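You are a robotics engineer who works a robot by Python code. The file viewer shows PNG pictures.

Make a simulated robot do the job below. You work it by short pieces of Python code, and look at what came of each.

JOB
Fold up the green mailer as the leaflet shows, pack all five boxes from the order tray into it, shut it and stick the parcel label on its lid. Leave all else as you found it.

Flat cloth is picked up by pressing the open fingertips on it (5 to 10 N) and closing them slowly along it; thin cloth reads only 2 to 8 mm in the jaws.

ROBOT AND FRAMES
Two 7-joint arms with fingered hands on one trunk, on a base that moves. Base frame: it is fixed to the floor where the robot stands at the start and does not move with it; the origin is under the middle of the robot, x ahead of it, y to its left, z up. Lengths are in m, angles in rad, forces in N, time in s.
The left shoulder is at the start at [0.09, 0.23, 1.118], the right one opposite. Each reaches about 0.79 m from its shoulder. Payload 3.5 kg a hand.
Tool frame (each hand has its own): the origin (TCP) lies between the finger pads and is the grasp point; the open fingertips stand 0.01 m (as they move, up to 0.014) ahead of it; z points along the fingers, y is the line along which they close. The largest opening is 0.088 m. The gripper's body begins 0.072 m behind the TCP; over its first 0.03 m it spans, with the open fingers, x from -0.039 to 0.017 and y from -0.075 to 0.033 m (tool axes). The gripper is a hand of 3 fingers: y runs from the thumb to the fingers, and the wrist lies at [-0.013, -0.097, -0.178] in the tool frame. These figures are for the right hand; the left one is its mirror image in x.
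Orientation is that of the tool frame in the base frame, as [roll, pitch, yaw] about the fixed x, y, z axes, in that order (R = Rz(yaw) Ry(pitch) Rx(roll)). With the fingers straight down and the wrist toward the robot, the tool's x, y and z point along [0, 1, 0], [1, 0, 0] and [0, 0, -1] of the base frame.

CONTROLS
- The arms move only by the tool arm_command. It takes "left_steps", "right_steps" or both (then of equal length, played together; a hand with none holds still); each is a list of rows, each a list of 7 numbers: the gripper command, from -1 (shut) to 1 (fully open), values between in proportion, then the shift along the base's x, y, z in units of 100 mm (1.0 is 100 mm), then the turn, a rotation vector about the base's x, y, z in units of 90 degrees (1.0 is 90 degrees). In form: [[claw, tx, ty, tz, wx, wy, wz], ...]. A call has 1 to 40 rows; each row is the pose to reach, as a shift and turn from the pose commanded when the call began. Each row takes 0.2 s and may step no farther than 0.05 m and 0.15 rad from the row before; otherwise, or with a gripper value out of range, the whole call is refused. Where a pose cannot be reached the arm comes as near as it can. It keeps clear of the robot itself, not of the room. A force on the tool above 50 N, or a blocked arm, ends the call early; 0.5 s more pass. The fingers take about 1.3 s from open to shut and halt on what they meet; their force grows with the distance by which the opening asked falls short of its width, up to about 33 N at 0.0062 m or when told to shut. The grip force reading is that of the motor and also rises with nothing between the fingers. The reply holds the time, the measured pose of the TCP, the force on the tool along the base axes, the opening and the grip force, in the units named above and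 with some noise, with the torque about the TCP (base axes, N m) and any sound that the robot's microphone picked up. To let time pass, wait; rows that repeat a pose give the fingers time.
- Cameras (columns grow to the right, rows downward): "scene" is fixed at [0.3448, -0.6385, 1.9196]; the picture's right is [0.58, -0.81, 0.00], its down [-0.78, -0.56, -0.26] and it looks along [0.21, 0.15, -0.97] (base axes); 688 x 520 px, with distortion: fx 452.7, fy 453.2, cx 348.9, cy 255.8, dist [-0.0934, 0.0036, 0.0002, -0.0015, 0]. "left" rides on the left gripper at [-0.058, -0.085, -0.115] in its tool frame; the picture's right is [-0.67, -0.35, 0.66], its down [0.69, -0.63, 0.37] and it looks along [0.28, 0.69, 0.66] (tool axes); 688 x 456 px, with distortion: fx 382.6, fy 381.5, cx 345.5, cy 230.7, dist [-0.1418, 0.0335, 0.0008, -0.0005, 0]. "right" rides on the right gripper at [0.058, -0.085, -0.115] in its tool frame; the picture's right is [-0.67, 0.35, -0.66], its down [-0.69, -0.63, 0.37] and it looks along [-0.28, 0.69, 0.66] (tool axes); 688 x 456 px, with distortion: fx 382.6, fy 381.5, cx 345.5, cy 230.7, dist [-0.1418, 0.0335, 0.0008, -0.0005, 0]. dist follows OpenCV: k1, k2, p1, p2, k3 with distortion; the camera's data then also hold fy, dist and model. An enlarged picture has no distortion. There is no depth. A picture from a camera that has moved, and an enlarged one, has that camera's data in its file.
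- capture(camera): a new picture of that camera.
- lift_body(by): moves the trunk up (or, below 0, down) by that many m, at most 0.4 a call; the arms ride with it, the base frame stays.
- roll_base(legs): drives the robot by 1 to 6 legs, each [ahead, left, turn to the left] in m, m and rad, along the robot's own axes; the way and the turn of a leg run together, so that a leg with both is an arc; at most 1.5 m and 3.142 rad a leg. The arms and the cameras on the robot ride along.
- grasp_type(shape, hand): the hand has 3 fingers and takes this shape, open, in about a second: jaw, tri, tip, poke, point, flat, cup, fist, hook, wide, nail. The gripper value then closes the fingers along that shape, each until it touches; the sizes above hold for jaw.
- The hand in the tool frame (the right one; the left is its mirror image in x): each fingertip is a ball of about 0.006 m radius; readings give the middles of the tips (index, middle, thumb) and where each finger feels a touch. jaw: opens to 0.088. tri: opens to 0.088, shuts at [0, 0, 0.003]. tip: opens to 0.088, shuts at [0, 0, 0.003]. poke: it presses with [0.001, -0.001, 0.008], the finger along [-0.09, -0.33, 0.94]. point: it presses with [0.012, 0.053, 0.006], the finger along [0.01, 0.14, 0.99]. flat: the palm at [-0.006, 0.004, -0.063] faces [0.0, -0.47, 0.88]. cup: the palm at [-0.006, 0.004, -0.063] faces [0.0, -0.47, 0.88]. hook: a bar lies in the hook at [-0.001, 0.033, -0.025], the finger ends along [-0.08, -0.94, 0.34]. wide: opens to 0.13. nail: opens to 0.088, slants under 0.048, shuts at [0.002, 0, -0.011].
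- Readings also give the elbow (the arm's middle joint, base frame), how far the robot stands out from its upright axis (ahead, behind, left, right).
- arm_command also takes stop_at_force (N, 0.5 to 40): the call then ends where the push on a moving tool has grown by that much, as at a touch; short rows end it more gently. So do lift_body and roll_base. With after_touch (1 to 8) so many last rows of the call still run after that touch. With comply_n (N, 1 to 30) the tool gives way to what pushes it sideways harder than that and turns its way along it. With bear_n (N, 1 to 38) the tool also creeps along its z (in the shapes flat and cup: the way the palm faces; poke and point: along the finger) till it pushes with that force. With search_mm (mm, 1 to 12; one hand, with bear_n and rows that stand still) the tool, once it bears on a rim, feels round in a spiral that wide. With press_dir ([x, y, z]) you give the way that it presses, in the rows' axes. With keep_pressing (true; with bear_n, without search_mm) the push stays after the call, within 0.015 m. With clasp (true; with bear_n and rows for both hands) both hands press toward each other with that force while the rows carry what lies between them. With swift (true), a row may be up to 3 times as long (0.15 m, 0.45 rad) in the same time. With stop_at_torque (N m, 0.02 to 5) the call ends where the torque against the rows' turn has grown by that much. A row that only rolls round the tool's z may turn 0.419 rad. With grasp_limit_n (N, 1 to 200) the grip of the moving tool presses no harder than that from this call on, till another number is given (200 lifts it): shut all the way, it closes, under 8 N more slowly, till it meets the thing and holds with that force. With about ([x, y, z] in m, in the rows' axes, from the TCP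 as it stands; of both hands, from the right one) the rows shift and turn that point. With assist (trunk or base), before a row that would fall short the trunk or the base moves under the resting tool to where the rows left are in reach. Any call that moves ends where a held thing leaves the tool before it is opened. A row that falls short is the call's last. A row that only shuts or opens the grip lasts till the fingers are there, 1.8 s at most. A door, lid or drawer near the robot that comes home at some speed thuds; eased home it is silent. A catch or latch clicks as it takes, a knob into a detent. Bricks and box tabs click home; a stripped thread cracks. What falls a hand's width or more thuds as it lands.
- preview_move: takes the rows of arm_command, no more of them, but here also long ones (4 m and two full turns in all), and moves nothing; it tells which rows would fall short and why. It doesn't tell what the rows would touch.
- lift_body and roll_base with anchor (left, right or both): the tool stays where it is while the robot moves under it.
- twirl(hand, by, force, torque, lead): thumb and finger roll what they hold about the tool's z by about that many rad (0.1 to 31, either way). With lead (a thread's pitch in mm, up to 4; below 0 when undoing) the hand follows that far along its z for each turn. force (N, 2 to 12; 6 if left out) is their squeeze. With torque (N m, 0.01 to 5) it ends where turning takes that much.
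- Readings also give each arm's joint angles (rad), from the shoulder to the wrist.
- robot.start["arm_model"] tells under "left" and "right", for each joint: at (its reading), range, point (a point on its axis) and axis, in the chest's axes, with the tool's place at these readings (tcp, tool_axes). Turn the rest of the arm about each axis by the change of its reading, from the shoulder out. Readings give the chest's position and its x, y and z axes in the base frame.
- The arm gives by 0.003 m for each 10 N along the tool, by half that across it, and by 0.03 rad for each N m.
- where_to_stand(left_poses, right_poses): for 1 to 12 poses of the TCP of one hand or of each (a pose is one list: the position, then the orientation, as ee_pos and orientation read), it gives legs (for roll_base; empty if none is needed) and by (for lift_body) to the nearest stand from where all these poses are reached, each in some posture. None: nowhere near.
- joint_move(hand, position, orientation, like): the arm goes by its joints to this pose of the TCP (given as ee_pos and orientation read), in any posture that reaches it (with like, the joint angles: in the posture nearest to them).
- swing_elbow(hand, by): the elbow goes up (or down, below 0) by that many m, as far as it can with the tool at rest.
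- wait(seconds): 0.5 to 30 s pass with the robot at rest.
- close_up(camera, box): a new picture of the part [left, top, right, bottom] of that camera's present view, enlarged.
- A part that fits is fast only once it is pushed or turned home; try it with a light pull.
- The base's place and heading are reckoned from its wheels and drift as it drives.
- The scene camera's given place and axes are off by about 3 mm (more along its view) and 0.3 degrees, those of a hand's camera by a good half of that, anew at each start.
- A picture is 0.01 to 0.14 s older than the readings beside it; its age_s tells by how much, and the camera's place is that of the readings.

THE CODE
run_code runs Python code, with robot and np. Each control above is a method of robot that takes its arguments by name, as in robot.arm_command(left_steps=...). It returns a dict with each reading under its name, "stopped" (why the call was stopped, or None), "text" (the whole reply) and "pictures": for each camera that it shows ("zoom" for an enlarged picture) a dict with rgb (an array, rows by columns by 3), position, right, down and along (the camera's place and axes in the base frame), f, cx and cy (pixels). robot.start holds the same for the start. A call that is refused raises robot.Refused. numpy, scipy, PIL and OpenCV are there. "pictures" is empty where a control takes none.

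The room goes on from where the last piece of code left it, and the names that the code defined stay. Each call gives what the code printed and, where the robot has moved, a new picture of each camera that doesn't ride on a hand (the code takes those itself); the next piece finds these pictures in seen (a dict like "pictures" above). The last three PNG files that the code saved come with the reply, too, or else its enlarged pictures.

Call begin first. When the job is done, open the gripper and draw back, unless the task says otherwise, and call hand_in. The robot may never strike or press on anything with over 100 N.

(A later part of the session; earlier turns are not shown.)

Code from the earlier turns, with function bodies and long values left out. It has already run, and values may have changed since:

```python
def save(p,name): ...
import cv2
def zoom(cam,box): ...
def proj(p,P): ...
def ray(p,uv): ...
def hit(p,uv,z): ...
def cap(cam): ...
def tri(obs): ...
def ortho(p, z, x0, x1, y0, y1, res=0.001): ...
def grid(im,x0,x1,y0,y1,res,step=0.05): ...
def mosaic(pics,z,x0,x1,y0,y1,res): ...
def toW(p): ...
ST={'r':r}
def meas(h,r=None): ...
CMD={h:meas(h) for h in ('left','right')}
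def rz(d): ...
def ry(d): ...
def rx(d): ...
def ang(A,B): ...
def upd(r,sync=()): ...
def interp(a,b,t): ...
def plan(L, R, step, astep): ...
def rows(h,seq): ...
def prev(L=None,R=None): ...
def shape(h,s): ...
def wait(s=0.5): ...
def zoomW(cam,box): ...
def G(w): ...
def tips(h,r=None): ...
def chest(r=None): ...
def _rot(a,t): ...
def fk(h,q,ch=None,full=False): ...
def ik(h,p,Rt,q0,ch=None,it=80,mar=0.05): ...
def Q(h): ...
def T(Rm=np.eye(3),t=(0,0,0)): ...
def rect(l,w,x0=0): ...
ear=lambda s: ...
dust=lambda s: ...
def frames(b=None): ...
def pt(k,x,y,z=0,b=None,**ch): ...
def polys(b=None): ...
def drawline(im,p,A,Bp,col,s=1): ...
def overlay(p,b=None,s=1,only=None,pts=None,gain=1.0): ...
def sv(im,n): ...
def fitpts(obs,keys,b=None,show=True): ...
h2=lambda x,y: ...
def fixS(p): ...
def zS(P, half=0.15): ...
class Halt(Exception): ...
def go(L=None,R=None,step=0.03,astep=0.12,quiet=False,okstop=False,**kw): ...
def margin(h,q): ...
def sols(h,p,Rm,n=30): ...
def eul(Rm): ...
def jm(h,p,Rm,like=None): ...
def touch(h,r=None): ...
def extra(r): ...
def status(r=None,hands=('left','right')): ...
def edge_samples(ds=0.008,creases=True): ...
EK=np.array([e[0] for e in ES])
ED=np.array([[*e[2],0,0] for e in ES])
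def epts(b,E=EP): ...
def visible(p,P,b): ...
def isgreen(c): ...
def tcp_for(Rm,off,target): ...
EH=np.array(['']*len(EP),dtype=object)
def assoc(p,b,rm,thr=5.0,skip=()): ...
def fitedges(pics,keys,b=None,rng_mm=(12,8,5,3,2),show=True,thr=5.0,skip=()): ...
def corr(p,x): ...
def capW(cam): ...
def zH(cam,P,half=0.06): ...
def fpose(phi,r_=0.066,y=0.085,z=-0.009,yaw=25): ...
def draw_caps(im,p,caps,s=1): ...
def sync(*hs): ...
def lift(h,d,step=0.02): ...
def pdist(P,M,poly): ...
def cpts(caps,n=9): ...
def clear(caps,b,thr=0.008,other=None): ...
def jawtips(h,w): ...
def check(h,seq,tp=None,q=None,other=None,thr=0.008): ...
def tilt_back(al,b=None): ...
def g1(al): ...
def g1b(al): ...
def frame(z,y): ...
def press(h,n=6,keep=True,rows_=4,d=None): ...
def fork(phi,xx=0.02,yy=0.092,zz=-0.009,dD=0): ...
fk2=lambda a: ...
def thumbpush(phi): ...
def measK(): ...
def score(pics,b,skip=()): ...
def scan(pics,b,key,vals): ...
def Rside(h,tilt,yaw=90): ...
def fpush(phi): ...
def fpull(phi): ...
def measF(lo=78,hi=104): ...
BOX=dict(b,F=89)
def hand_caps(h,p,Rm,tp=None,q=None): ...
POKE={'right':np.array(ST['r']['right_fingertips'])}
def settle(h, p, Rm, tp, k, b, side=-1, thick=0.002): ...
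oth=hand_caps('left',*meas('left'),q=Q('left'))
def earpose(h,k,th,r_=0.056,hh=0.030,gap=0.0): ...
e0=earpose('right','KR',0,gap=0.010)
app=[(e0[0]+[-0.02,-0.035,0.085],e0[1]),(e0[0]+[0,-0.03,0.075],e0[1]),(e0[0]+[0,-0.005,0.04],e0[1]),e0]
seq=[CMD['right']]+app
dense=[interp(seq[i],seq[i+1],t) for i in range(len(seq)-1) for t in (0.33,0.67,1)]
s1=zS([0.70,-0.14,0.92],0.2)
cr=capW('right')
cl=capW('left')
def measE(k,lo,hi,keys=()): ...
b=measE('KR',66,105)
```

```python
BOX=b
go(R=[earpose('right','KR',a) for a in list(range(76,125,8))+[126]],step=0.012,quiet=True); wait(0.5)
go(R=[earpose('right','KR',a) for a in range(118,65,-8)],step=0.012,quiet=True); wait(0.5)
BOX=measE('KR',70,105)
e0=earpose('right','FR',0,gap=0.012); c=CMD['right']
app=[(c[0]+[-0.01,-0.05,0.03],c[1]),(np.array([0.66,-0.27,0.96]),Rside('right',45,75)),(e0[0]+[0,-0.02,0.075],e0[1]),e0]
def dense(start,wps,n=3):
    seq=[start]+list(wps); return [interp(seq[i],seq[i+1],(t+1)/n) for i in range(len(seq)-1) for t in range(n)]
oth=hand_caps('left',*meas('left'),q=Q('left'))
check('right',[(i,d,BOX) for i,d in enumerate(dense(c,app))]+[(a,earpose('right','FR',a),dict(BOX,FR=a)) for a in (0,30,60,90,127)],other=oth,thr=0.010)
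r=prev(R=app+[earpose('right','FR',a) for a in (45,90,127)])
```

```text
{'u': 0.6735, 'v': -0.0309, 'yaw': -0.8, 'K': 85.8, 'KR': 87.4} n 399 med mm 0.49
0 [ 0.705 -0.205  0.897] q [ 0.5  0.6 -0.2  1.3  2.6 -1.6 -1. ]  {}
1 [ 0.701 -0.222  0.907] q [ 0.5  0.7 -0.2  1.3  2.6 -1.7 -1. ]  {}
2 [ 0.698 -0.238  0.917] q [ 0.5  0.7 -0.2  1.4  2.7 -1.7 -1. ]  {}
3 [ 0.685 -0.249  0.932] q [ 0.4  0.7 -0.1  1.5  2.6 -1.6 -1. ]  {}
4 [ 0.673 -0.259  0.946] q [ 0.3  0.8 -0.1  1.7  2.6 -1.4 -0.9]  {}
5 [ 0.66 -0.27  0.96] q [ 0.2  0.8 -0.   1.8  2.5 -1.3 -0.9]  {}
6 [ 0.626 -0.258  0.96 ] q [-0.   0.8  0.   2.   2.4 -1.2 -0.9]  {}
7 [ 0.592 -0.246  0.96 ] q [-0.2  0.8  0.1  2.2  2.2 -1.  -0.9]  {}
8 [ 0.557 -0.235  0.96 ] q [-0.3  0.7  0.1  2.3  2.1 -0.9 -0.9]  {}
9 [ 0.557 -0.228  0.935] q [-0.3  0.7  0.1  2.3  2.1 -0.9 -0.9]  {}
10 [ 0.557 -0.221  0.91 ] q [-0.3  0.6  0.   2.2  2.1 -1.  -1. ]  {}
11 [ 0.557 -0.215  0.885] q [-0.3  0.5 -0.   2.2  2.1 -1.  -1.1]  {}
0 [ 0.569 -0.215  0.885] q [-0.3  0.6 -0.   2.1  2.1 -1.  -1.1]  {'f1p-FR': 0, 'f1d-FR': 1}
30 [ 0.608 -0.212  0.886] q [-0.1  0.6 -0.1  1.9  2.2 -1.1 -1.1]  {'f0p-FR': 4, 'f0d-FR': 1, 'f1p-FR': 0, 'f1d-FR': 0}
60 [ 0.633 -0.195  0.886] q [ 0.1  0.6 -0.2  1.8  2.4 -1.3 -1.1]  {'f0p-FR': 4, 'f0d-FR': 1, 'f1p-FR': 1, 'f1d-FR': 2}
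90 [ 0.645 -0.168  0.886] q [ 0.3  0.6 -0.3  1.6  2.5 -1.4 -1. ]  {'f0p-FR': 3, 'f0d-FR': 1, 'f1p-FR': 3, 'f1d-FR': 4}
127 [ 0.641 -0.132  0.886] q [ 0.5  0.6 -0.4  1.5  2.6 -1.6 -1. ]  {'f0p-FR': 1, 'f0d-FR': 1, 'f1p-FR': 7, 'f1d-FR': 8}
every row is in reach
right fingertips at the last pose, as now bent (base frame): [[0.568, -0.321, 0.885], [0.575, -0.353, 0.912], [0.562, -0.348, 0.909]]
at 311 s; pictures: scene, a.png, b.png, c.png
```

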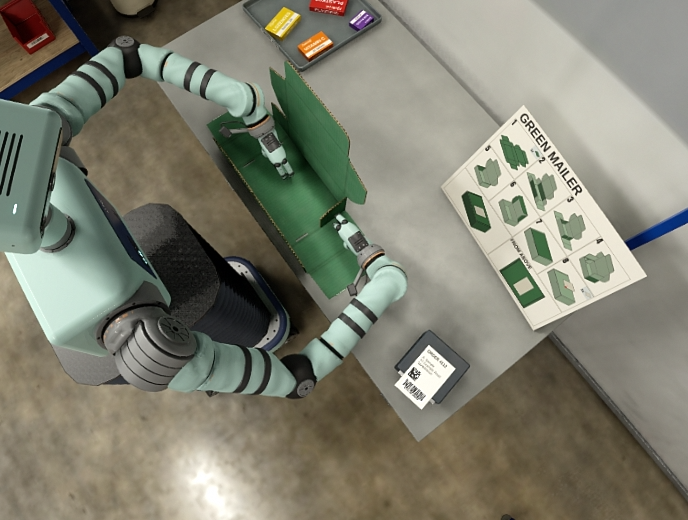

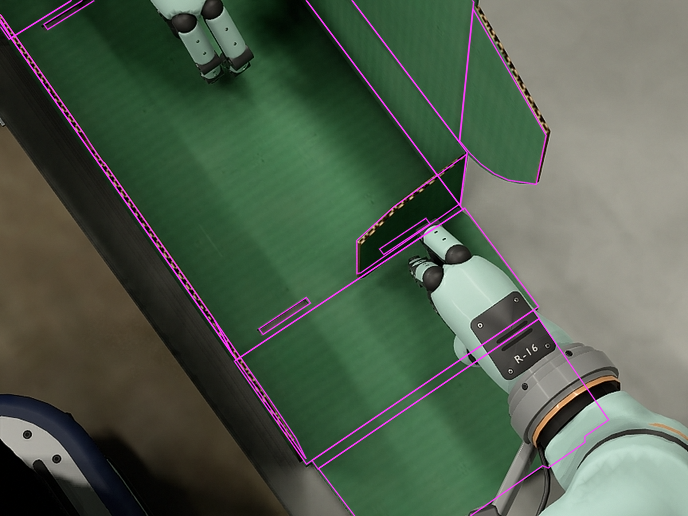

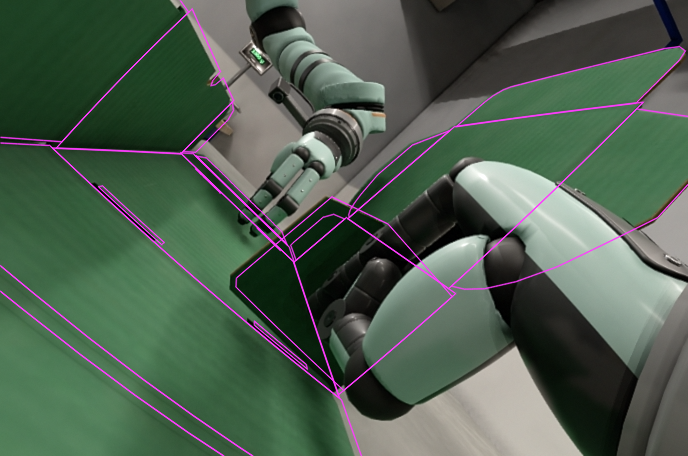

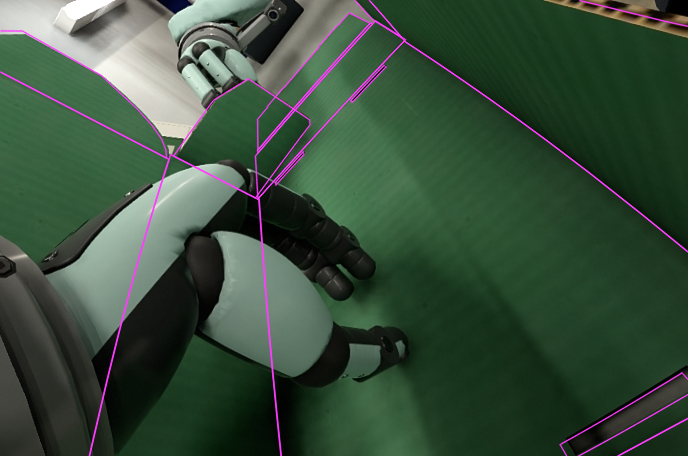

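```python
go(R=app,step=0.022)
go(R=[earpose('right','FR',a) for a in range(0,61,6)],step=0.009)
go(R=[earpose('right','FR',a) for a in range(66,121,6)],step=0.009); wait(0.5); status(hands=('right',))
measE('FR',105,135)
go(R=[earpose('right','FR',a) for a in range(114,65,-8)],step=0.012); wait(1)
b=measE('FR',66,105)
```

```text
R p=[ 0.5583 -0.2156  0.8851] d=[ 0.9 -0.8  0.3] z=[ 0.36  0.6  -0.71] y=[0.36 0.61 0.7 ] F=[ 0.4 -0.4 -0.2] w=0.0 gf=0.0 q=[-0.3  0.5 -0.   2.2  2.1 -1.  -1.1] 
R p=[ 0.6307 -0.1985  0.8873] d=[-2.  -3.4  1.2] z=[ 0.13  0.69 -0.71] y=[0.13 0.7  0.7 ] F=[-6.1 -3.6  1.7] w=0.0 gf=0.1 q=[ 0.1  0.7 -0.2  1.8  2.4 -1.3 -1. ] touch: [[-0.0013, -0.0005, 0.0064], -, -]
R p=[ 0.6442 -0.1488  0.8891] d=[  1.  -10.2   2.8] z=[-0.11  0.69 -0.72] y=[-0.11  0.71  0.7 ] F=[ -2.4 -17.4   2.3] w=0.0 gf=0.0 q=[ 0.4  0.6 -0.4  1.5  2.5 -1.6 -1. ] touch: [[0.0001, -0.0102, 0.004], -, -]
R p=[ 0.6428 -0.1406  0.8896] d=[-0.4 -2.1  3.3] z=[-0.11  0.69 -0.71] y=[-0.11  0.71  0.7 ] F=[-2.  -1.8  1.5] w=0.0 gf=0.2 q=[ 0.4  0.6 -0.4  1.5  2.5 -1.6 -1. ] touch: [-, -, [-0.0067, -0.0402, -0.0407]]
{'u': 0.6754, 'v': -0.0277, 'yaw': -1.1, 'F': 94.3, 'FR': 105.8} n 57 med mm 0.98
R p=[ 0.6359 -0.1924  0.8874] d=[-0.4 -2.   1.2] z=[ 0.11  0.7  -0.71] y=[0.1 0.7 0.7] F=[-1.1 -1.   0.1] w=0.0 gf=0.1 q=[ 0.2  0.6 -0.2  1.7  2.4 -1.3 -1. ] touch: [-, [-0.0156, 0.0276, -0.0231], -]
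{'u': 0.6739, 'v': -0.0287, 'yaw': -0.9, 'F': 95.0, 'FR': 63.6} n 40 med mm 0.63
at 325 s; pictures: scene, a.png, b.png, c.png
```

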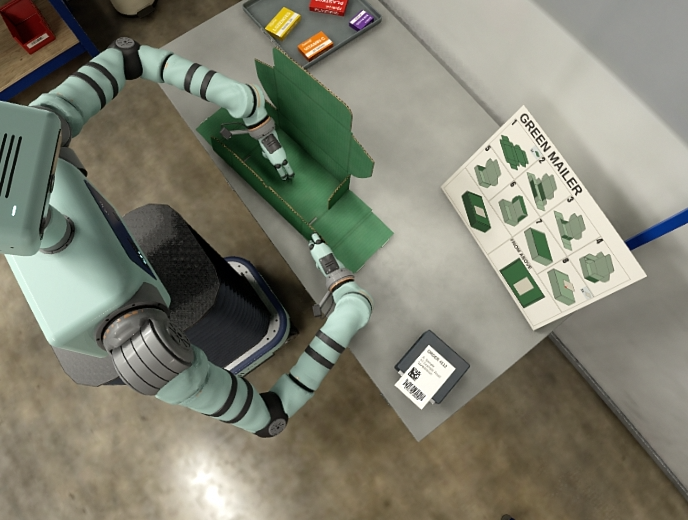

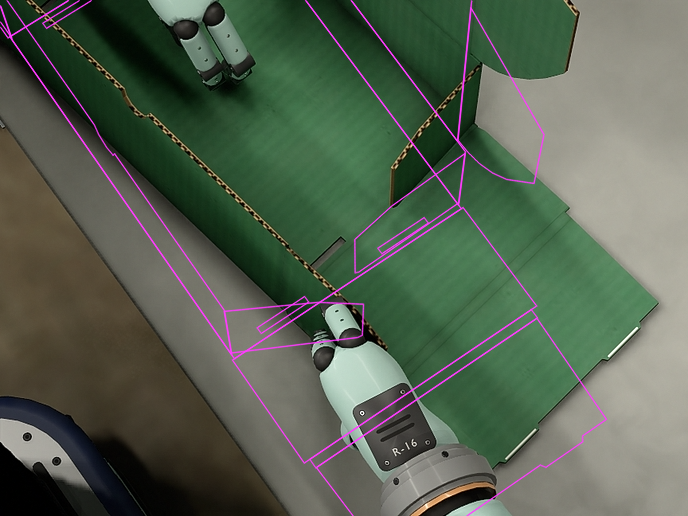

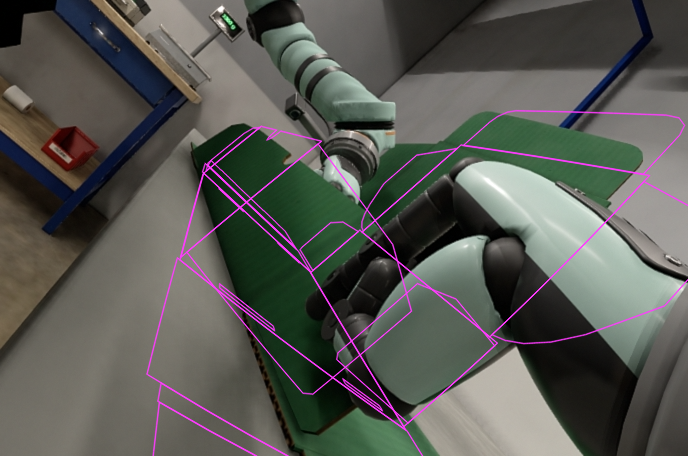

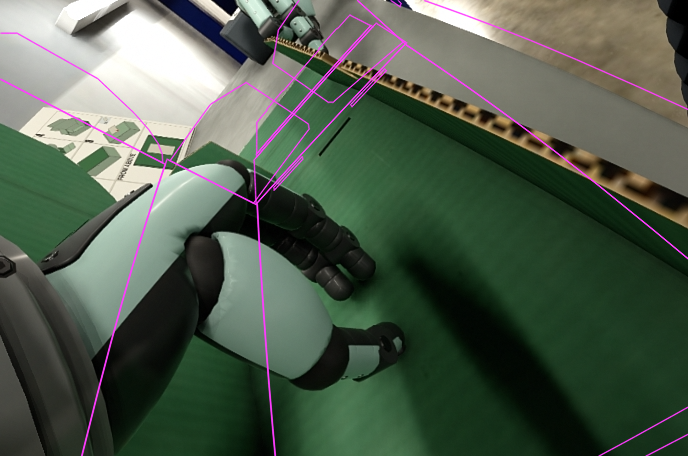

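```python
p=CMD['right'][0]
go(R=(p+[-0.03,-0.03,0.01],None),step=0.012); wait(0.5)
s1=zS([0.70,-0.04,0.92],0.40); cr=capW('right')
b=dict(BOX,yaw=12,u=0.695,v=-0.022,F=100,FR=5)
best=None
for yw in (10,12,14,16):
    c=pt('B',0.008,0.05)[:2]; o=(rz(yw)@np.array([0.008,0.05,0]))[:2]
    bb=fitedges([s1],['u','v','yaw'],dict(b,yaw=yw,u=c[0]-o[0],v=c[1]-o[1]),rng_mm=(15,10,6,3),skip=('F','FL','FR'))
    sc=score([s1],bb)
    if best is None or sc>best[0]: best=(sc,bb)
b=best[1]; b=scan([s1,cr],b,'F',np.arange(85,120,1.0)); b=fitedges([s1,cr],['u','v','yaw','F','FR','K','KR','SR'],b,rng_mm=(6,4,3,2))
sv(overlay(s1,b,s=1.5),'a.png'); sv(overlay(cr,b),'b.png'); z=zH('right',pt('B',-0.083,-0.17,0.005,b=b),0.05); sv((z['rgb']*1.6).clip(0,255).astype(np.uint8),'c.png')
```

```text
R p=[ 0.606  -0.2224  0.8964] d=[-0.3 -2.   0.2] z=[ 0.11  0.69 -0.71] y=[0.1 0.7 0.7] F=[ 0.2 -0.2  0.6] w=0.0 gf=0.0 q=[ 0.1  0.7 -0.1  1.8  2.5 -1.3 -1. ] 
{'u': 0.6922, 'v': -0.0058, 'yaw': 9.5} n 250 med mm 0.62
{'u': 0.6922, 'v': -0.0058, 'yaw': 9.5} n 251 med mm 0.64
{'u': 0.6922, 'v': -0.0058, 'yaw': 9.5} n 250 med mm 0.66
{'u': 0.6922, 'v': -0.0058, 'yaw': 9.5} n 248 med mm 0.63
{'u': 0.6912, 'v': -0.0056, 'yaw': 9.5, 'F': 100.9, 'FR': 4.0, 'K': 85.2, 'KR': 86.4, 'SR': 1.2} n 506 med mm 0.62
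at 326 s; pictures: scene, a.png, b.png, c.png
```

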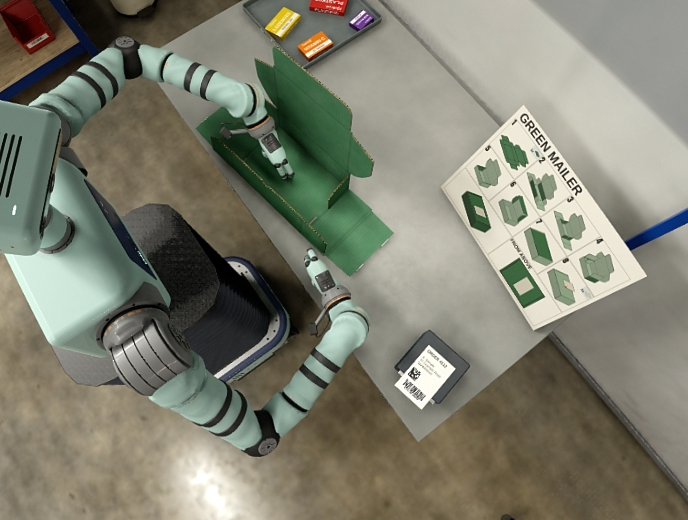

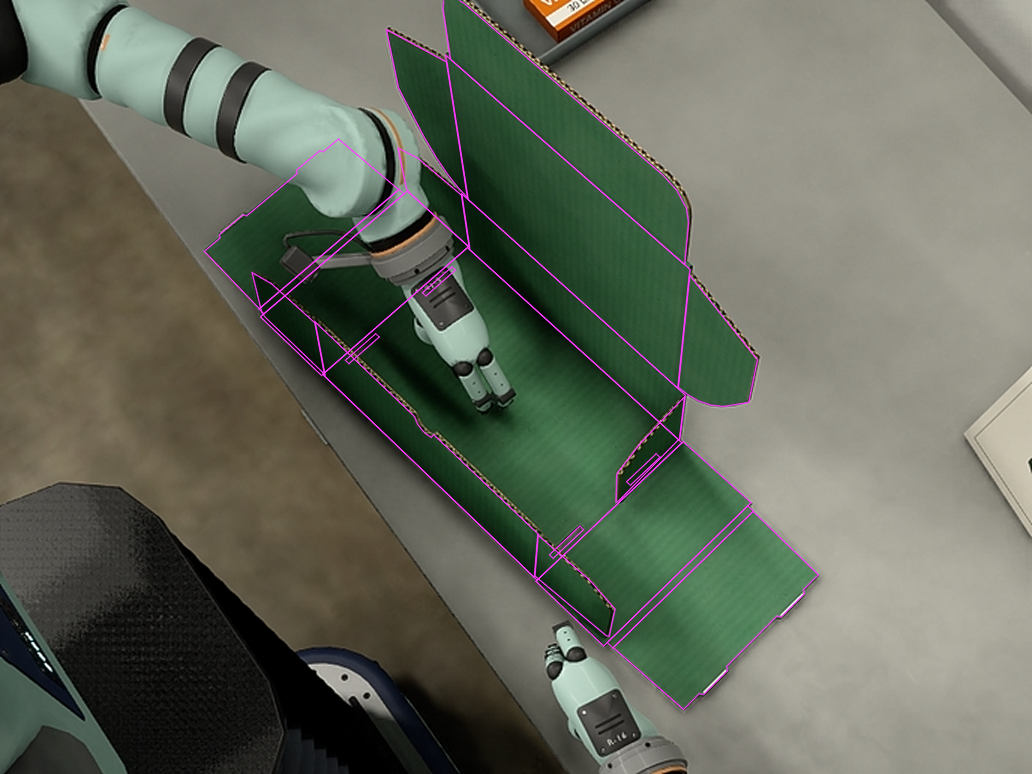

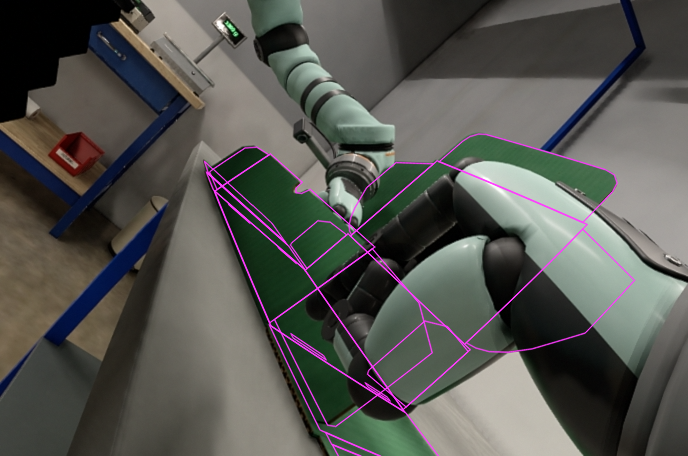

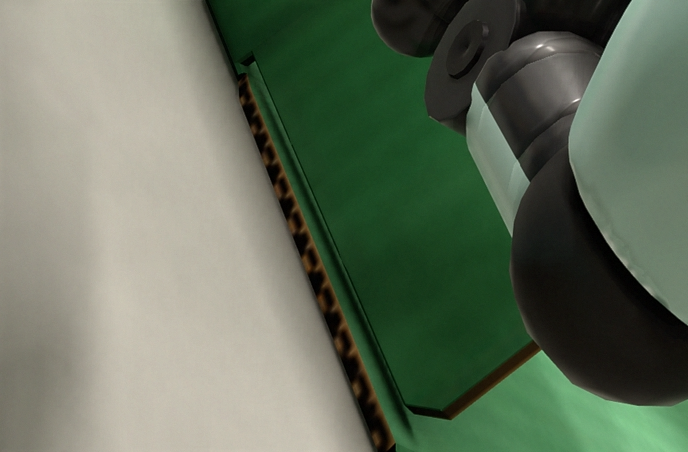

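```python
BOX=dict(b,SR=0)
def guarded(lim=6,**kw):
    r=go(stop_at_force=lim,**kw)
    if r['stopped']: raise Halt(r['stopped'])
    return r
def earpinch(h,k,th,F=88,r_=0.047,hh=0.053):
    s=1 if k in('FL','KR') else -1; b=dict(BOX,**{k:th,k[0]:F}); M=frames(b)[k]
    Rm=frame(-M[:3,1]*s,M[:3,2])
    return (pt(k,r_,s*hh,-0.001,b=b)-Rm[:,2]*0.002,Rm)
p=CMD['right'][0]
go(R=(p+[0,-0.02,0.09],Rside('right',25,50)))
shape('right','jaw')
e0=earpinch('right','FR',4,101)
oth=hand_caps('left',*meas('left'),q=Q('left'))
check('right',[('0',e0,BOX)]+[(a,earpinch('right','FR',a),dict(BOX,F=88,FR=a)) for a in (4,30,60,90,122)],jawtips('right',0.002),other=oth,thr=0.010)
r=prev(R=[(e0[0]+[0,0,0.05],e0[1]),e0]+[earpinch('right','FR',a) for a in (4,45,90,122)])
go(R=(e0[0]+[0,0,0.05],e0[1],G(0.03)),step=0.025)
go(R=e0,step=0.015); wait(0.5); status(hands=('right',))
sv(overlay(capW('right'),pts=tips('right')),'a.png')
```

```text
R p=[ 0.6076 -0.2425  0.9861] d=[ 1.3 -2.2 -0.1] z=[ 0.21  0.36 -0.91] y=[0.46 0.78 0.42] F=[0.7 0.  0.3] w=0.0 gf=0.0 q=[ 0.   1.1 -0.   2.3  1.8 -0.9 -0.2] 
right jaw [[0.0038, 0.046, 0.0026], [-0.0094, 0.0442, 0.0038], [0.0013, -0.047, 0.0015]] 0.08
0 [ 0.65  -0.189  0.907] q [ 0.7  0.8 -0.7  2.2  1.3 -1.9  1.6]  {'f0d-FR': -1, 'f1d-FR': -1, 'tp-FR': 5, 'td-FR': -1}
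4 [ 0.638 -0.191  0.908] q [ 0.5  0.9 -0.7  2.4  1.  -1.8  1.5]  {'f0d-FR': -1, 'f1d-FR': -1, 'tp-FR': 5, 'td-FR': -1}
30 [ 0.657 -0.182  0.909] q [ 0.6  1.  -0.7  2.2  1.2 -1.4  0.9]  {'f0d-FR': -1, 'f1d-FR': -1, 'tp-FR': 5, 'td-FR': -1}
60 [ 0.672 -0.162  0.909] q [ 0.8  1.  -0.8  2.   1.6 -1.2  0.1]  {'f0d-FR': -1, 'f1d-FR': -1, 'tp-FR': 5, 'td-FR': -1}
90 [ 0.674 -0.138  0.91 ] q [ 0.9  0.9 -0.9  1.8  2.  -1.4 -0.4]  {'f0d-FR': -2, 'f1d-FR': -1, 'tp-FR': 5, 'td-FR': -1}
122 [ 0.664 -0.114  0.909] q [ 1.1  0.7 -1.   1.6  2.3 -1.7 -0.8]  {'f0d-FR': -2, 'f1d-FR': -1, 'tp-FR': 5, 'td-FR': -1}
every row is in reach
right fingertips at the last pose, as now bent (base frame): [[0.575, -0.272, 0.906], [0.586, -0.265, 0.905], [0.618, -0.359, 0.909]]
R p=[ 0.652  -0.1896  0.9574] d=[ 1.9 -1.   0.8] z=[-0.19 -0.04 -0.98] y=[ 0.95  0.24 -0.19] F=[-0.3 -0.8  1.2] w=0.0315 gf=6.9 q=[ 0.9  0.9 -0.8  2.3  1.5 -1.9  1.7] 
R p=[ 0.6504 -0.1902  0.9077] d=[ 0.3 -1.5  1.1] z=[-0.19 -0.04 -0.98] y=[ 0.95  0.24 -0.19] F=[-0.5 -0.6  0.6] w=0.0304 gf=0.1 q=[ 0.8  0.9 -0.8  2.2  1.3 -1.8  1.6] 
R p=[ 0.6504 -0.1902  0.9077] d=[ 0.3 -1.5  1.1] z=[-0.19 -0.04 -0.98] y=[ 0.95  0.24 -0.19] F=[-0.1 -0.6 -0.7] w=0.0304 gf=0.0 q=[ 0.8  0.9 -0.8  2.2  1.3 -1.8  1.6]
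at 334 s; pictures: scene, a.png
```

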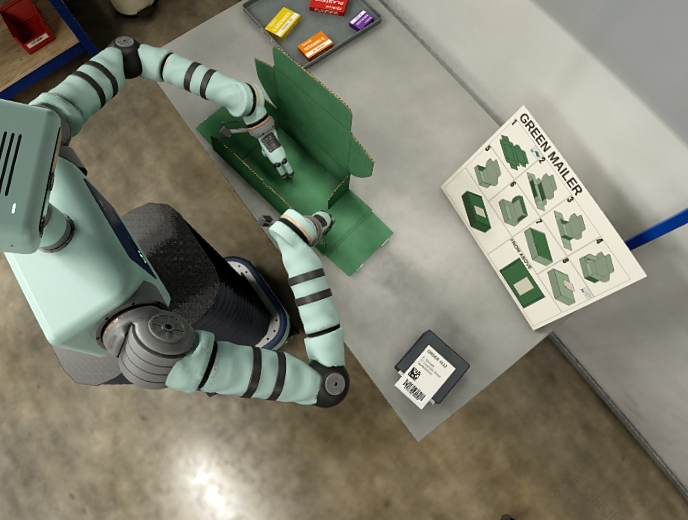

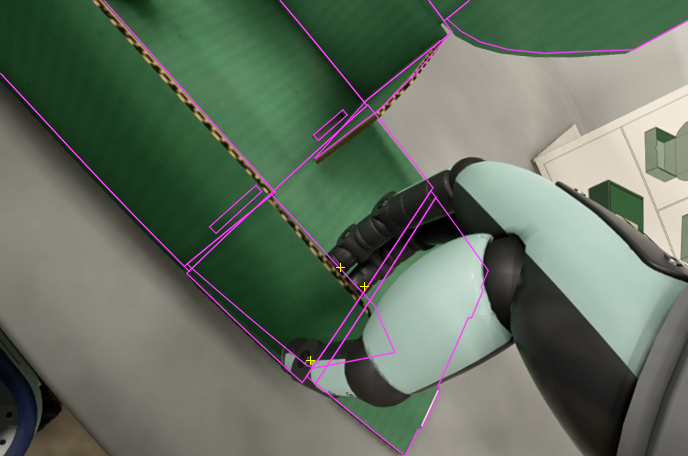

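```python
go(R=(None,None,-1),grasp_limit_n=20)
guarded(R=[earpinch('right','FR',4,F) for F in (97,93,89,86)],step=0.004)
guarded(R=[earpinch('right','FR',a,86) for a in range(10,47,6)],step=0.006); wait(0.5); status()
def measE(k,lo,hi,keys=(),wl=80,wh=104):
    y=-0.13 if k[1]=='R' else 0.13
    s1=zS(pt('B',0,y*0.5,0.05),0.27); cr=capW('right'); cl=capW('left'); P=[s1,cr,cl]
    b=scan(P,BOX,k[0],np.arange(wl,wh,1.0)); b=scan(P,b,k,np.arange(lo,hi,2.0)); b=fitedges(P,['u','v','yaw',k[0],k,*keys],b,rng_mm=(4,3,2))
    sv(overlay(s1,b),'a.png'); sv(overlay(cr,b),'b.png'); sv(overlay(cl,b),'c.png'); return b
b=measE('FR',10,60)
```

```text
R p=[ 0.6505 -0.1903  0.9074] d=[ 0.4 -1.7  0.8] z=[-0.19 -0.04 -0.98] y=[ 0.95  0.24 -0.19] F=[ 1.3 -1.4  1.2] w=0.0003 gf=20.2 q=[ 0.8  0.9 -0.8  2.2  1.3 -1.8  1.6] touch: [[0.0072, -0.0014, 0.0045], [-0.0095, -0.0022, 0.0031], [0.0001, -0.0037, 0.0016]]
R p=[ 0.6365 -0.1942  0.9095] d=[ 0.5 -3.2  1.5] z=[ 0.07  0.01 -1.  ] y=[0.97 0.23 0.07] F=[ 0.9  0.3 -0.9] w=0.0002 gf=20.4 q=[ 0.6  0.9 -0.8  2.4  0.9 -1.7  1.6] touch: [[0.0057, 0.0003, 0.0045], [-0.0101, -0.0018, 0.0023], [-0.0002, -0.0043, 0.0012]]
R p=[ 0.6653 -0.1749  0.9121] d=[ 1.2 -2.4  1.9] z=[ 0.07  0.01 -1.  ] y=[0.57 0.82 0.05] F=[ 0.1 -0.5 -2.4] w=0.0002 gf=19.5 q=[ 0.8  1.1 -0.9  2.2  1.3 -1.1  0.5] touch: [[0.0048, -0.0009, 0.0022], [-0.0102, -0.002, 0.0024], [-0.0001, -0.0035, 0.0023]]
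L p=[0.6827 0.0194 0.8652] d=[-0.2 -0.6 -0.5] z=[ 0.01 -0.13 -0.99] y=[ 0.05 -0.99  0.14] F=[ 1.3  0.1 18.8] w=0.0254 gf=0.1 q=[ 1.   0.9 -1.1  1.7  1.9 -0.9 -0.5] touch: [-, -, [-0.0026, -0.0207, 0.0094]]
R p=[ 0.6652 -0.1747  0.9121] d=[ 1.1 -2.2  1.9] z=[ 0.07  0.01 -1.  ] y=[0.57 0.82 0.05] F=[-0.2 -0.2 -2.4] w=0.0002 gf=19.7 q=[ 0.8  1.1 -0.9  2.2  1.3 -1.1  0.5] touch: [[0.0062, -0.001, 0.0027], [-0.0102, -0.0022, 0.0022], [0.0001, -0.0043, 0.0021]]
{'u': 0.6913, 'v': -0.0064, 'yaw': 9.5, 'F': 88.5, 'FR': 40.0} n 406 med mm 0.59
at 339 s; pictures: scene, a.png, b.png, c.png
```

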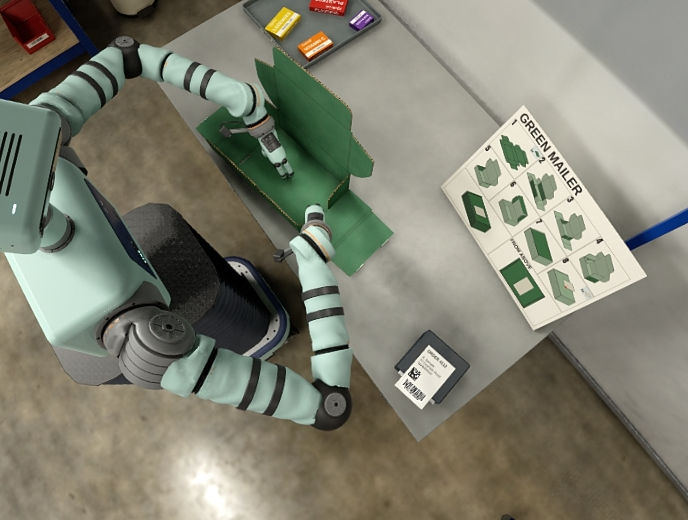

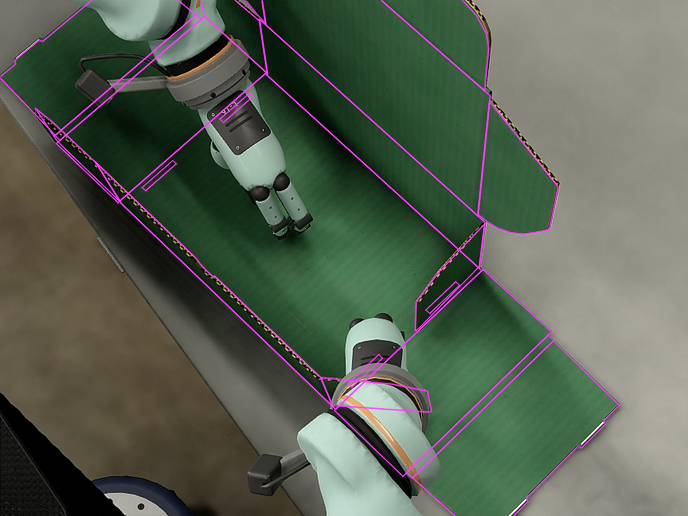

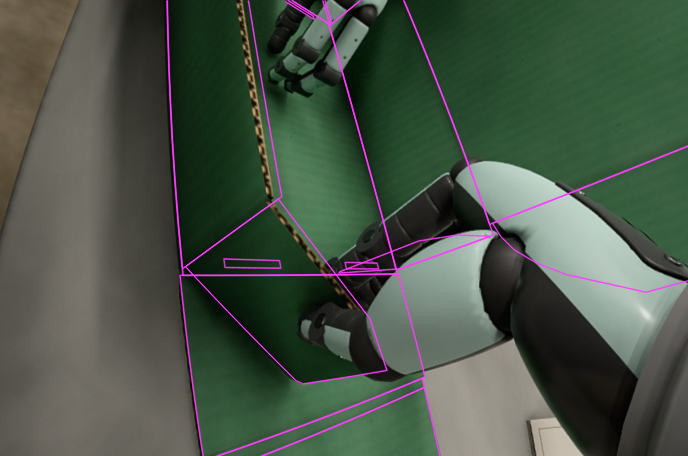

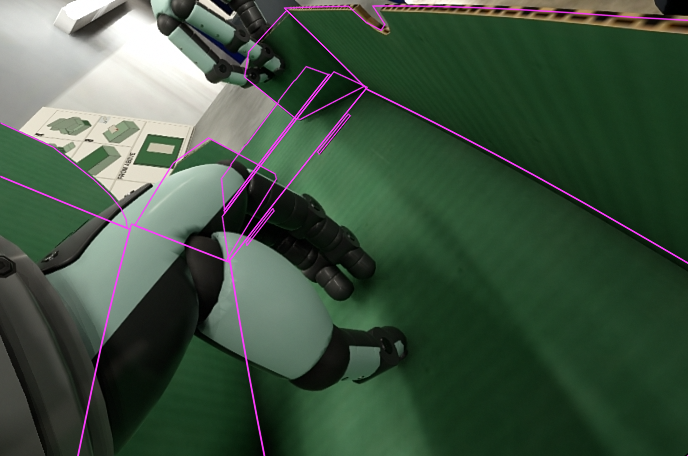

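```python
guarded(R=[earpinch('right','FR',a,87) for a in list(range(52,125,6))+[127]],step=0.007); wait(1.0); status(hands=('right',))
measE('FR',105,135)
guarded(R=[earpinch('right','FR',a,88) for a in range(121,87,-6)]+[earpinch('right','FR',88,88)],step=0.007)
go(R=(None,None,G(0.035)),grasp_limit_n=200); wait(0.5)
b=measE('FR',70,110)
```

```text
R p=[ 0.6596 -0.1136  0.9115] d=[-0.4 -2.2  1.6] z=[ 0.06  0.01 -1.  ] y=[-0.72  0.69 -0.04] F=[0.6 0.9 0.5] w=0.0002 gf=20.4 q=[ 1.1  0.7 -1.   1.6  2.3 -1.7 -0.9] touch: [[0.0041, -0.0005, 0.0031], [-0.0085, -0.003, 0.0025], [-0.0021, -0.0044, 0.0026]]
R p=[ 0.6599 -0.1136  0.9114] d=[-0.1 -2.1  1.5] z=[ 0.06  0.01 -1.  ] y=[-0.73  0.69 -0.03] F=[-0.2  1.4  0. ] w=0.0002 gf=19.9 q=[ 1.1  0.7 -1.   1.6  2.3 -1.7 -0.9] touch: [[0.0054, -0.0012, 0.0021], [-0.0078, -0.0025, 0.0035], [-0.0006, -0.0049, 0.0025]]
{'u': 0.6913, 'v': -0.0055, 'yaw': 9.5, 'F': 89.2, 'FR': 122.0} n 313 med mm 0.5
R p=[ 0.6748 -0.1419  0.9108] d=[ 0.2 -2.3  1.2] z=[ 0.04  0.01 -1.  ] y=[-0.13  0.99  0.  ] F=[-0.5  0.8 -0.7] w=0.0002 gf=19.9 q=[ 1.   0.9 -1.   1.8  2.  -1.3 -0.4] touch: [[0.005, -0.001, 0.004], [-0.0085, -0.0022, 0.0031], [-0.0006, -0.0052, 0.0021]]
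R p=[ 0.6747 -0.142   0.9109] d=[ 0.1 -2.4  1.3] z=[ 0.04  0.   -1.  ] y=[-0.13  0.99 -0.  ] F=[ 0.1  0.1 -0.2] w=0.0357 gf=0.1 q=[ 1.   0.9 -1.   1.8  2.  -1.3 -0.4] 
{'u': 0.6914, 'v': -0.0064, 'yaw': 9.5, 'F': 81.3, 'FR': 75.2} n 432 med mm 0.54
at 348 s; pictures: scene, a.png, b.png, c.png
```

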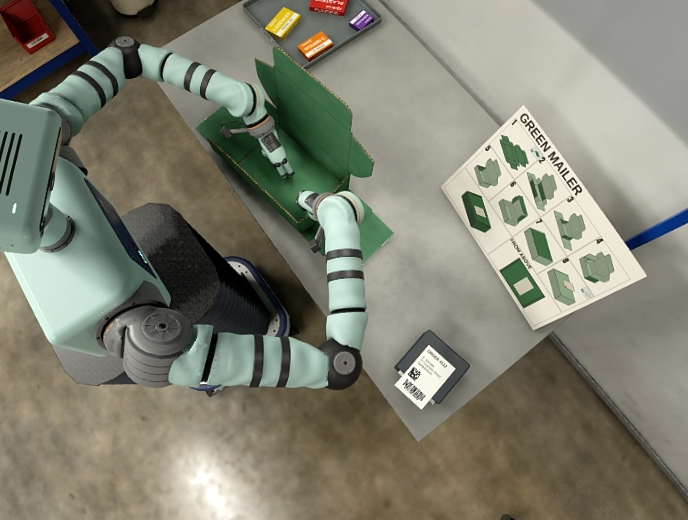

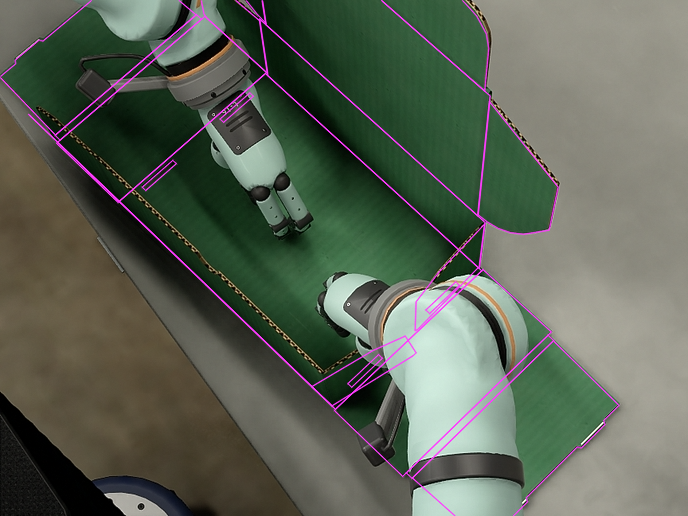

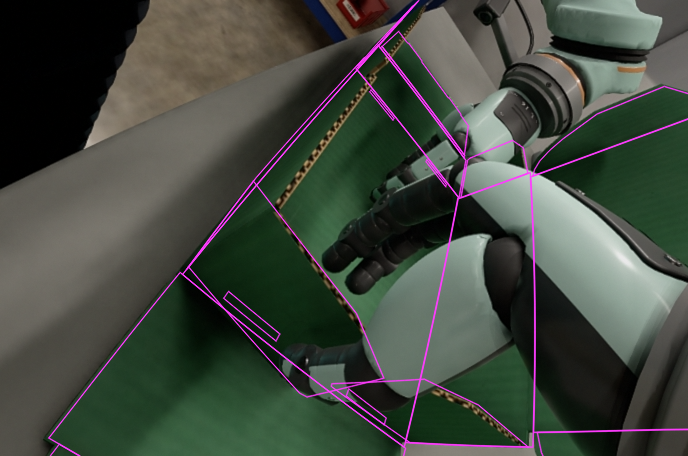

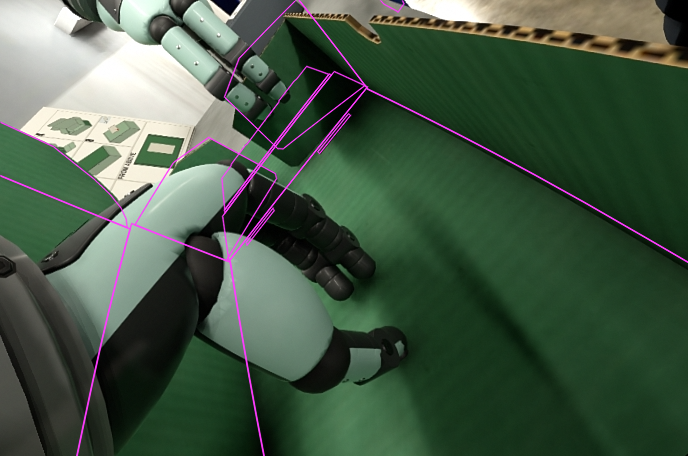

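```python
_cache={}
def prep(p):
    k=id(p['rgb'])
    if k not in _cache:
        if len(_cache)>12: _cache.clear()
        raw=np.asarray(p['rgb']).astype(np.float32); _cache[k]=(p['rgb'],cv2.GaussianBlur(raw,(0,0),0.8),cv2.GaussianBlur(raw,(0,0),1.3))
    return _cache[k][1:]
def assoc(p,b,rm,thr=5.0,skip=()):
    im,im2=prep(p)
    P=epts(b); Dv=epts(b,ED)
    d=P-p['position']; zc=d@p['along']; ok=(zc>0.03)&(np.linalg.norm(d,axis=1)<2*zc)
    ok&=np.array([(h=='' or abs(b[h])>30) and k not in skip for h,k in zip(EH,EK)])
    uv=proj(p,P); t=proj(p,P+Dv*0.001)-uv; tn=np.linalg.norm(t,axis=1); pxmm=p['f']*0.001/np.maximum(zc,0.03); ok&=tn>0.25*pxmm
    t/=np.maximum(tn,1e-9)[:,None]; nn=np.stack([-t[:,1],t[:,0]],-1)
    H_,W_=im.shape[:2]; ok&=(uv[:,0]>5)&(uv[:,0]<W_-6)&(uv[:,1]>5)&(uv[:,1]<H_-6)
    idx=np.where(ok)[0]; idx=idx[visible(p,P[idx],b)]; I=[];Tg=[];Wt=[]
    rm_=lambda img,xy:cv2.remap(img,xy[None,:,0].astype(np.float32),xy[None,:,1].astype(np.float32),cv2.INTER_LINEAR,borderMode=cv2.BORDER_REPLICATE)[0]
    for i in idx:
        m=int(max(3,np.ceil(1.2*pxmm[i]+2))); kk=int(max(3,rm*pxmm[i]))+m; s=np.arange(-kk,kk+1); xy=uv[i]+s[:,None]*nn[i]
        c=rm_(im,xy); gr=isgreen(c)
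        if EH[i]=='':
            c2=(rm_(im2,xy)+rm_(im2,xy+t[i]*pxmm[i]*1.5)+rm_(im2,xy-t[i]*pxmm[i]*1.5))/3; br=(c2[:,0]-c2[:,2])/(c2[:,1]+20)
            e=np.zeros(len(s)); e[m:-m]=(br[m:-m]-np.maximum(br[:-2*m],br[2*m:]))*(gr[:-2*m]|gr[2*m:])*(c2[m:-m,0]>0.8*c2[m:-m,1]); j=np.argmax(e*(1-0.3*np.abs(s)/kk))
            if e[j]>0.10: I.append(i);Tg.append(xy[j]);Wt.append(2.0); continue
        gn=c[:,1]-(c[:,0]+c[:,2])/2; g=np.zeros(len(s)); g[1:-1]=np.abs(gn[2:]-gn[:-2])*1.0+0.1*np.abs(c[2:,1]-c[:-2,1])
        val=np.zeros(len(s),bool); val[m:-m]=gr[m-3:len(s)-m-3]|gr[m+3:len(s)-m+3]
        pk=np.zeros(len(s),bool); pk[1:-1]=(g[1:-1]>=g[:-2])&(g[1:-1]>=g[2:])
        sco=(np.minimum(g,14)*(1-0.3*np.abs(s)/kk)+0.02*g)*val*pk; j=np.argmax(sco)
        if sco[j]>thr:
            den=g[j-1]-2*g[j]+g[j+1]; o=0.5*(g[j-1]-g[j+1])/den if den<0 else 0
            I.append(i);Tg.append(xy[j]+o*nn[i]);Wt.append(1.0)
    I=np.array(I,int); ST['w']=np.array(Wt); return (p,I,np.array(Tg).reshape(-1,2),nn[I],pxmm[I])
def score(pics,b,skip=()):
    n=0; P=epts(b)
    for p in pics:
        _,I,Tg,n_,px=assoc(p,b,2.5,5.0,skip)
        if len(I): n+=(ST['w']**2*np.exp(-(((proj(p,P[I])-Tg)*n_).sum(1)/px/1.6)**2)).sum()
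    return n
p=CMD['right'][0]; go(R=[(p+[0,0,0.04],None),(p+[-0.02,-0.13,0.07],Rside('right',15,70))],step=0.025); wait(0.5)
BOX=dict(BOX,F=90,FR=88)
b=measE('FR',70,110,keys=('K','KR','D'))
```

```text
R p=[ 0.6554 -0.2727  0.9795] d=[ 0.9 -3.2 -0.1] z=[ 0.05  0.25 -0.97] y=[0.17 0.95 0.25] F=[ 0.3 -0.   0.2] w=0.0357 gf=0.0 q=[ 0.6  1.4 -0.6  2.   2.4 -1.1 -0.7] 
{'u': 0.6907, 'v': -0.0059, 'yaw': 9.8, 'F': 91.8, 'FR': 81.0, 'K': 86.5, 'KR': 84.8, 'D': -1.9} n 666 med mm 0.86
at 351 s; pictures: scene, a.png, b.png, c.png
```

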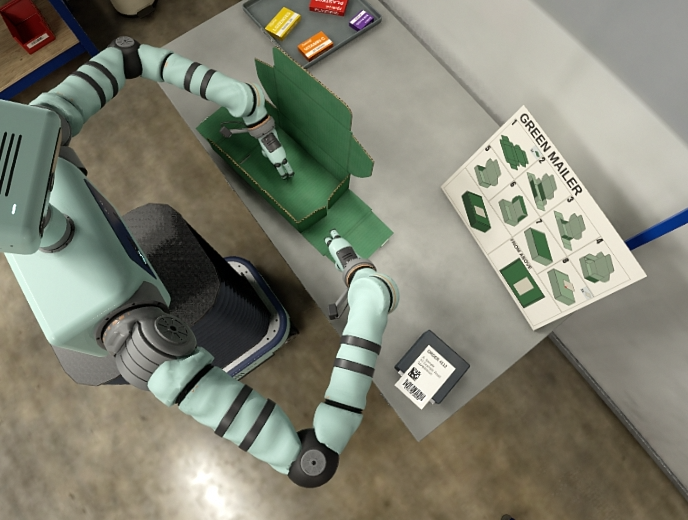

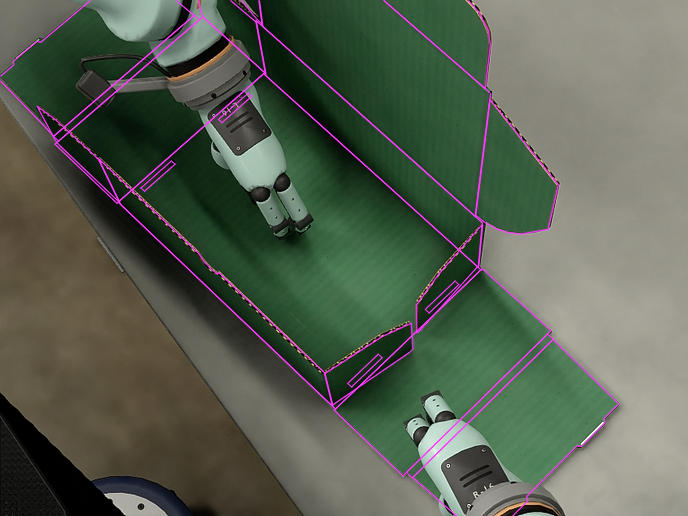

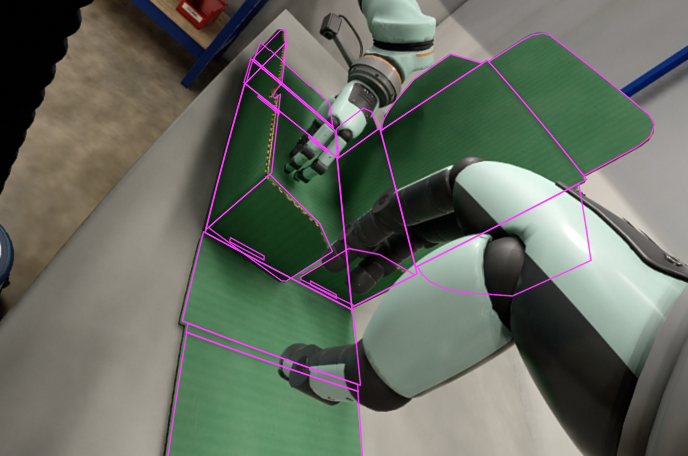

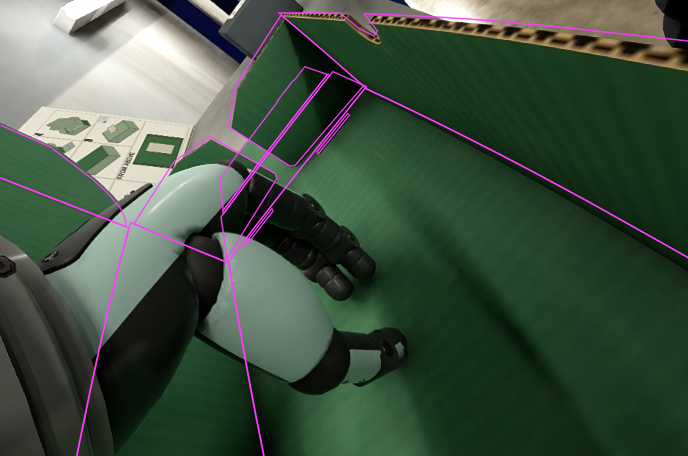

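```python
BOX=b
lift('left',[0,0.01,0.05])
go(L=(pt('B',-0.005,0.20,0.13),Rside('left',30,88)),step=0.025)
HR=(pt('B',0.0,-0.035,0.012),Rside('right',2,85))
check('right',[('hold',HR,BOX)],jawtips('right',0.025),thr=0.015)
go(R=[(pt('B',0,-0.13,0.125),HR[1],G(0.025)),(HR[0]+[0,0,0.10],None,None),(HR[0]+[0,0,0.003],None,None)],step=0.022)
press('right',18,rows_=5)
shape('left','poke'); sync('left')
oth=hand_caps('right',*meas('right'),q=Q('right'))
e0=earpose('left','KL',0,gap=0.010); Y=rz(BOX['yaw'])
app=[(e0[0]+Y@[-0.02,0.035,0.085],e0[1]),(e0[0]+Y@[0,0.03,0.075],e0[1]),(e0[0]+Y@[0,0.005,0.04],e0[1]),e0]
check('left',[(i,d,BOX) for i,d in enumerate(dense(CMD['left'],app,2))]+[(a,earpose('left','KL',a),dict(BOX,KL=a)) for a in (0,30,60,90,127)],other=oth,thr=0.012)
r=prev(L=app+[earpose('left','KL',a) for a in (45,90,127)])
```

```text
L p=[0.6518 0.1928 0.9824] d=[-0.1  2.5 -0.6] z=[ 0.1  -0.49 -0.86] y=[ 0.18 -0.84  0.5 ] F=[-0.5 -0.6 -0.1] w=0.0252 gf=0.1 q=[ 0.4  1.3 -0.4  1.9  2.7 -1.  -1.1] 
hold [ 0.697 -0.04   0.865] q [ 1.1  0.6 -1.1  1.5  1.9 -1.2 -0.4]  {'f0d-B': 3, 'f1d-B': 3, 'td-B': 2, 'f0d-table': 5, 'f1d-table': 5, 'td-table': 4}
R p=[ 0.6969 -0.0414  0.8692] d=[ 0.2 -1.   1.2] z=[-0.    0.03 -1.  ] y=[-0.09  1.    0.03] F=[-0.4  0.2 -0.8] w=0.0254 gf=0.0 q=[ 1.   0.6 -1.1  1.5  1.9 -1.2 -0.4] 
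R p=[ 0.6974 -0.0422  0.863 ] d=[0. 0. 0.] z=[ 0.    0.02 -1.  ] y=[-0.09  1.    0.02] F=[ 0.6 -0.6 19.1] w=0.0253 gf=0.0 q=[ 1.   0.6 -1.1  1.5  1.9 -1.2 -0.4] touch: [-, -, [0.0027, -0.0207, 0.0099]]
left poke [[-0.0009, 0.0047, 0.0038], [0.0075, -0.0023, -0.0348], [-0.0098, 0.0016, -0.0317]] 0.0
0 [0.698 0.21  0.976] q [ 0.5  1.2 -0.5  1.6  2.8 -1.2 -1.1]  {}
1 [0.747 0.226 0.969] q [ 0.7  1.  -0.5  1.3  2.8 -1.5 -1. ]  {}
2 [0.757 0.225 0.964] q [ 0.7  1.  -0.5  1.2  2.8 -1.5 -1. ]  {}
3 [0.767 0.225 0.959] q [ 0.7  1.  -0.5  1.1  2.8 -1.5 -1.1]  {}
4 [0.769 0.212 0.941] q [ 0.7  0.9 -0.5  1.1  2.8 -1.5 -1.1]  {}
5 [0.771 0.2   0.924] q [ 0.7  0.9 -0.5  1.1  2.7 -1.5 -1.1]  {}
6 [0.772 0.198 0.904] q [ 0.7  0.8 -0.5  1.   2.7 -1.5 -1.2]  {'tp-KL': 11}
7 [0.772 0.195 0.884] q [ 0.7  0.8 -0.5  1.   2.7 -1.5 -1.2]  {'f0p-KL': 10, 'f0d-KL': 12}
0 [0.762 0.193 0.885] q [ 0.7  0.8 -0.5  1.1  2.7 -1.5 -1.2]  {'f0p-KL': 0, 'f0d-KL': 2, 'tp-KL': 2, 'td-KL': 3}
30 [0.73  0.188 0.886] q [ 0.6  0.8 -0.5  1.2  2.8 -1.5 -1.2]  {'f0p-KL': 0, 'f0d-KL': 1, 'f1p-KL': 11, 'f1d-KL': 12}
60 [0.706 0.164 0.888] q [ 0.5  0.8 -0.4  1.3  2.8 -1.4 -1.3]  {'f0p-KL': 0, 'f0d-KL': 0, 'f1p-KL': 4, 'f1d-KL': 5}
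90 [0.698 0.136 0.889] q [ 0.4  0.8 -0.4  1.5  2.7 -1.2 -1.3]  {'f0p-KL': 3, 'f0d-KL': 0, 'f1p-KL': 0, 'f1d-KL': 1}
127 [0.707 0.105 0.889] q [ 0.4  0.8 -0.5  1.6  2.5 -1.  -1.3]  {'f0p-KL': 10, 'f0d-KL': 4, 'f1p-KL': 0, 'f1d-KL': 1}
every row is in reach
left fingertips at the last pose, as now bent (base frame): [[0.705, -0.12, 0.886], [0.714, -0.087, 0.914], [0.7, -0.092, 0.91]]
at 363 s; pictures: scene
```

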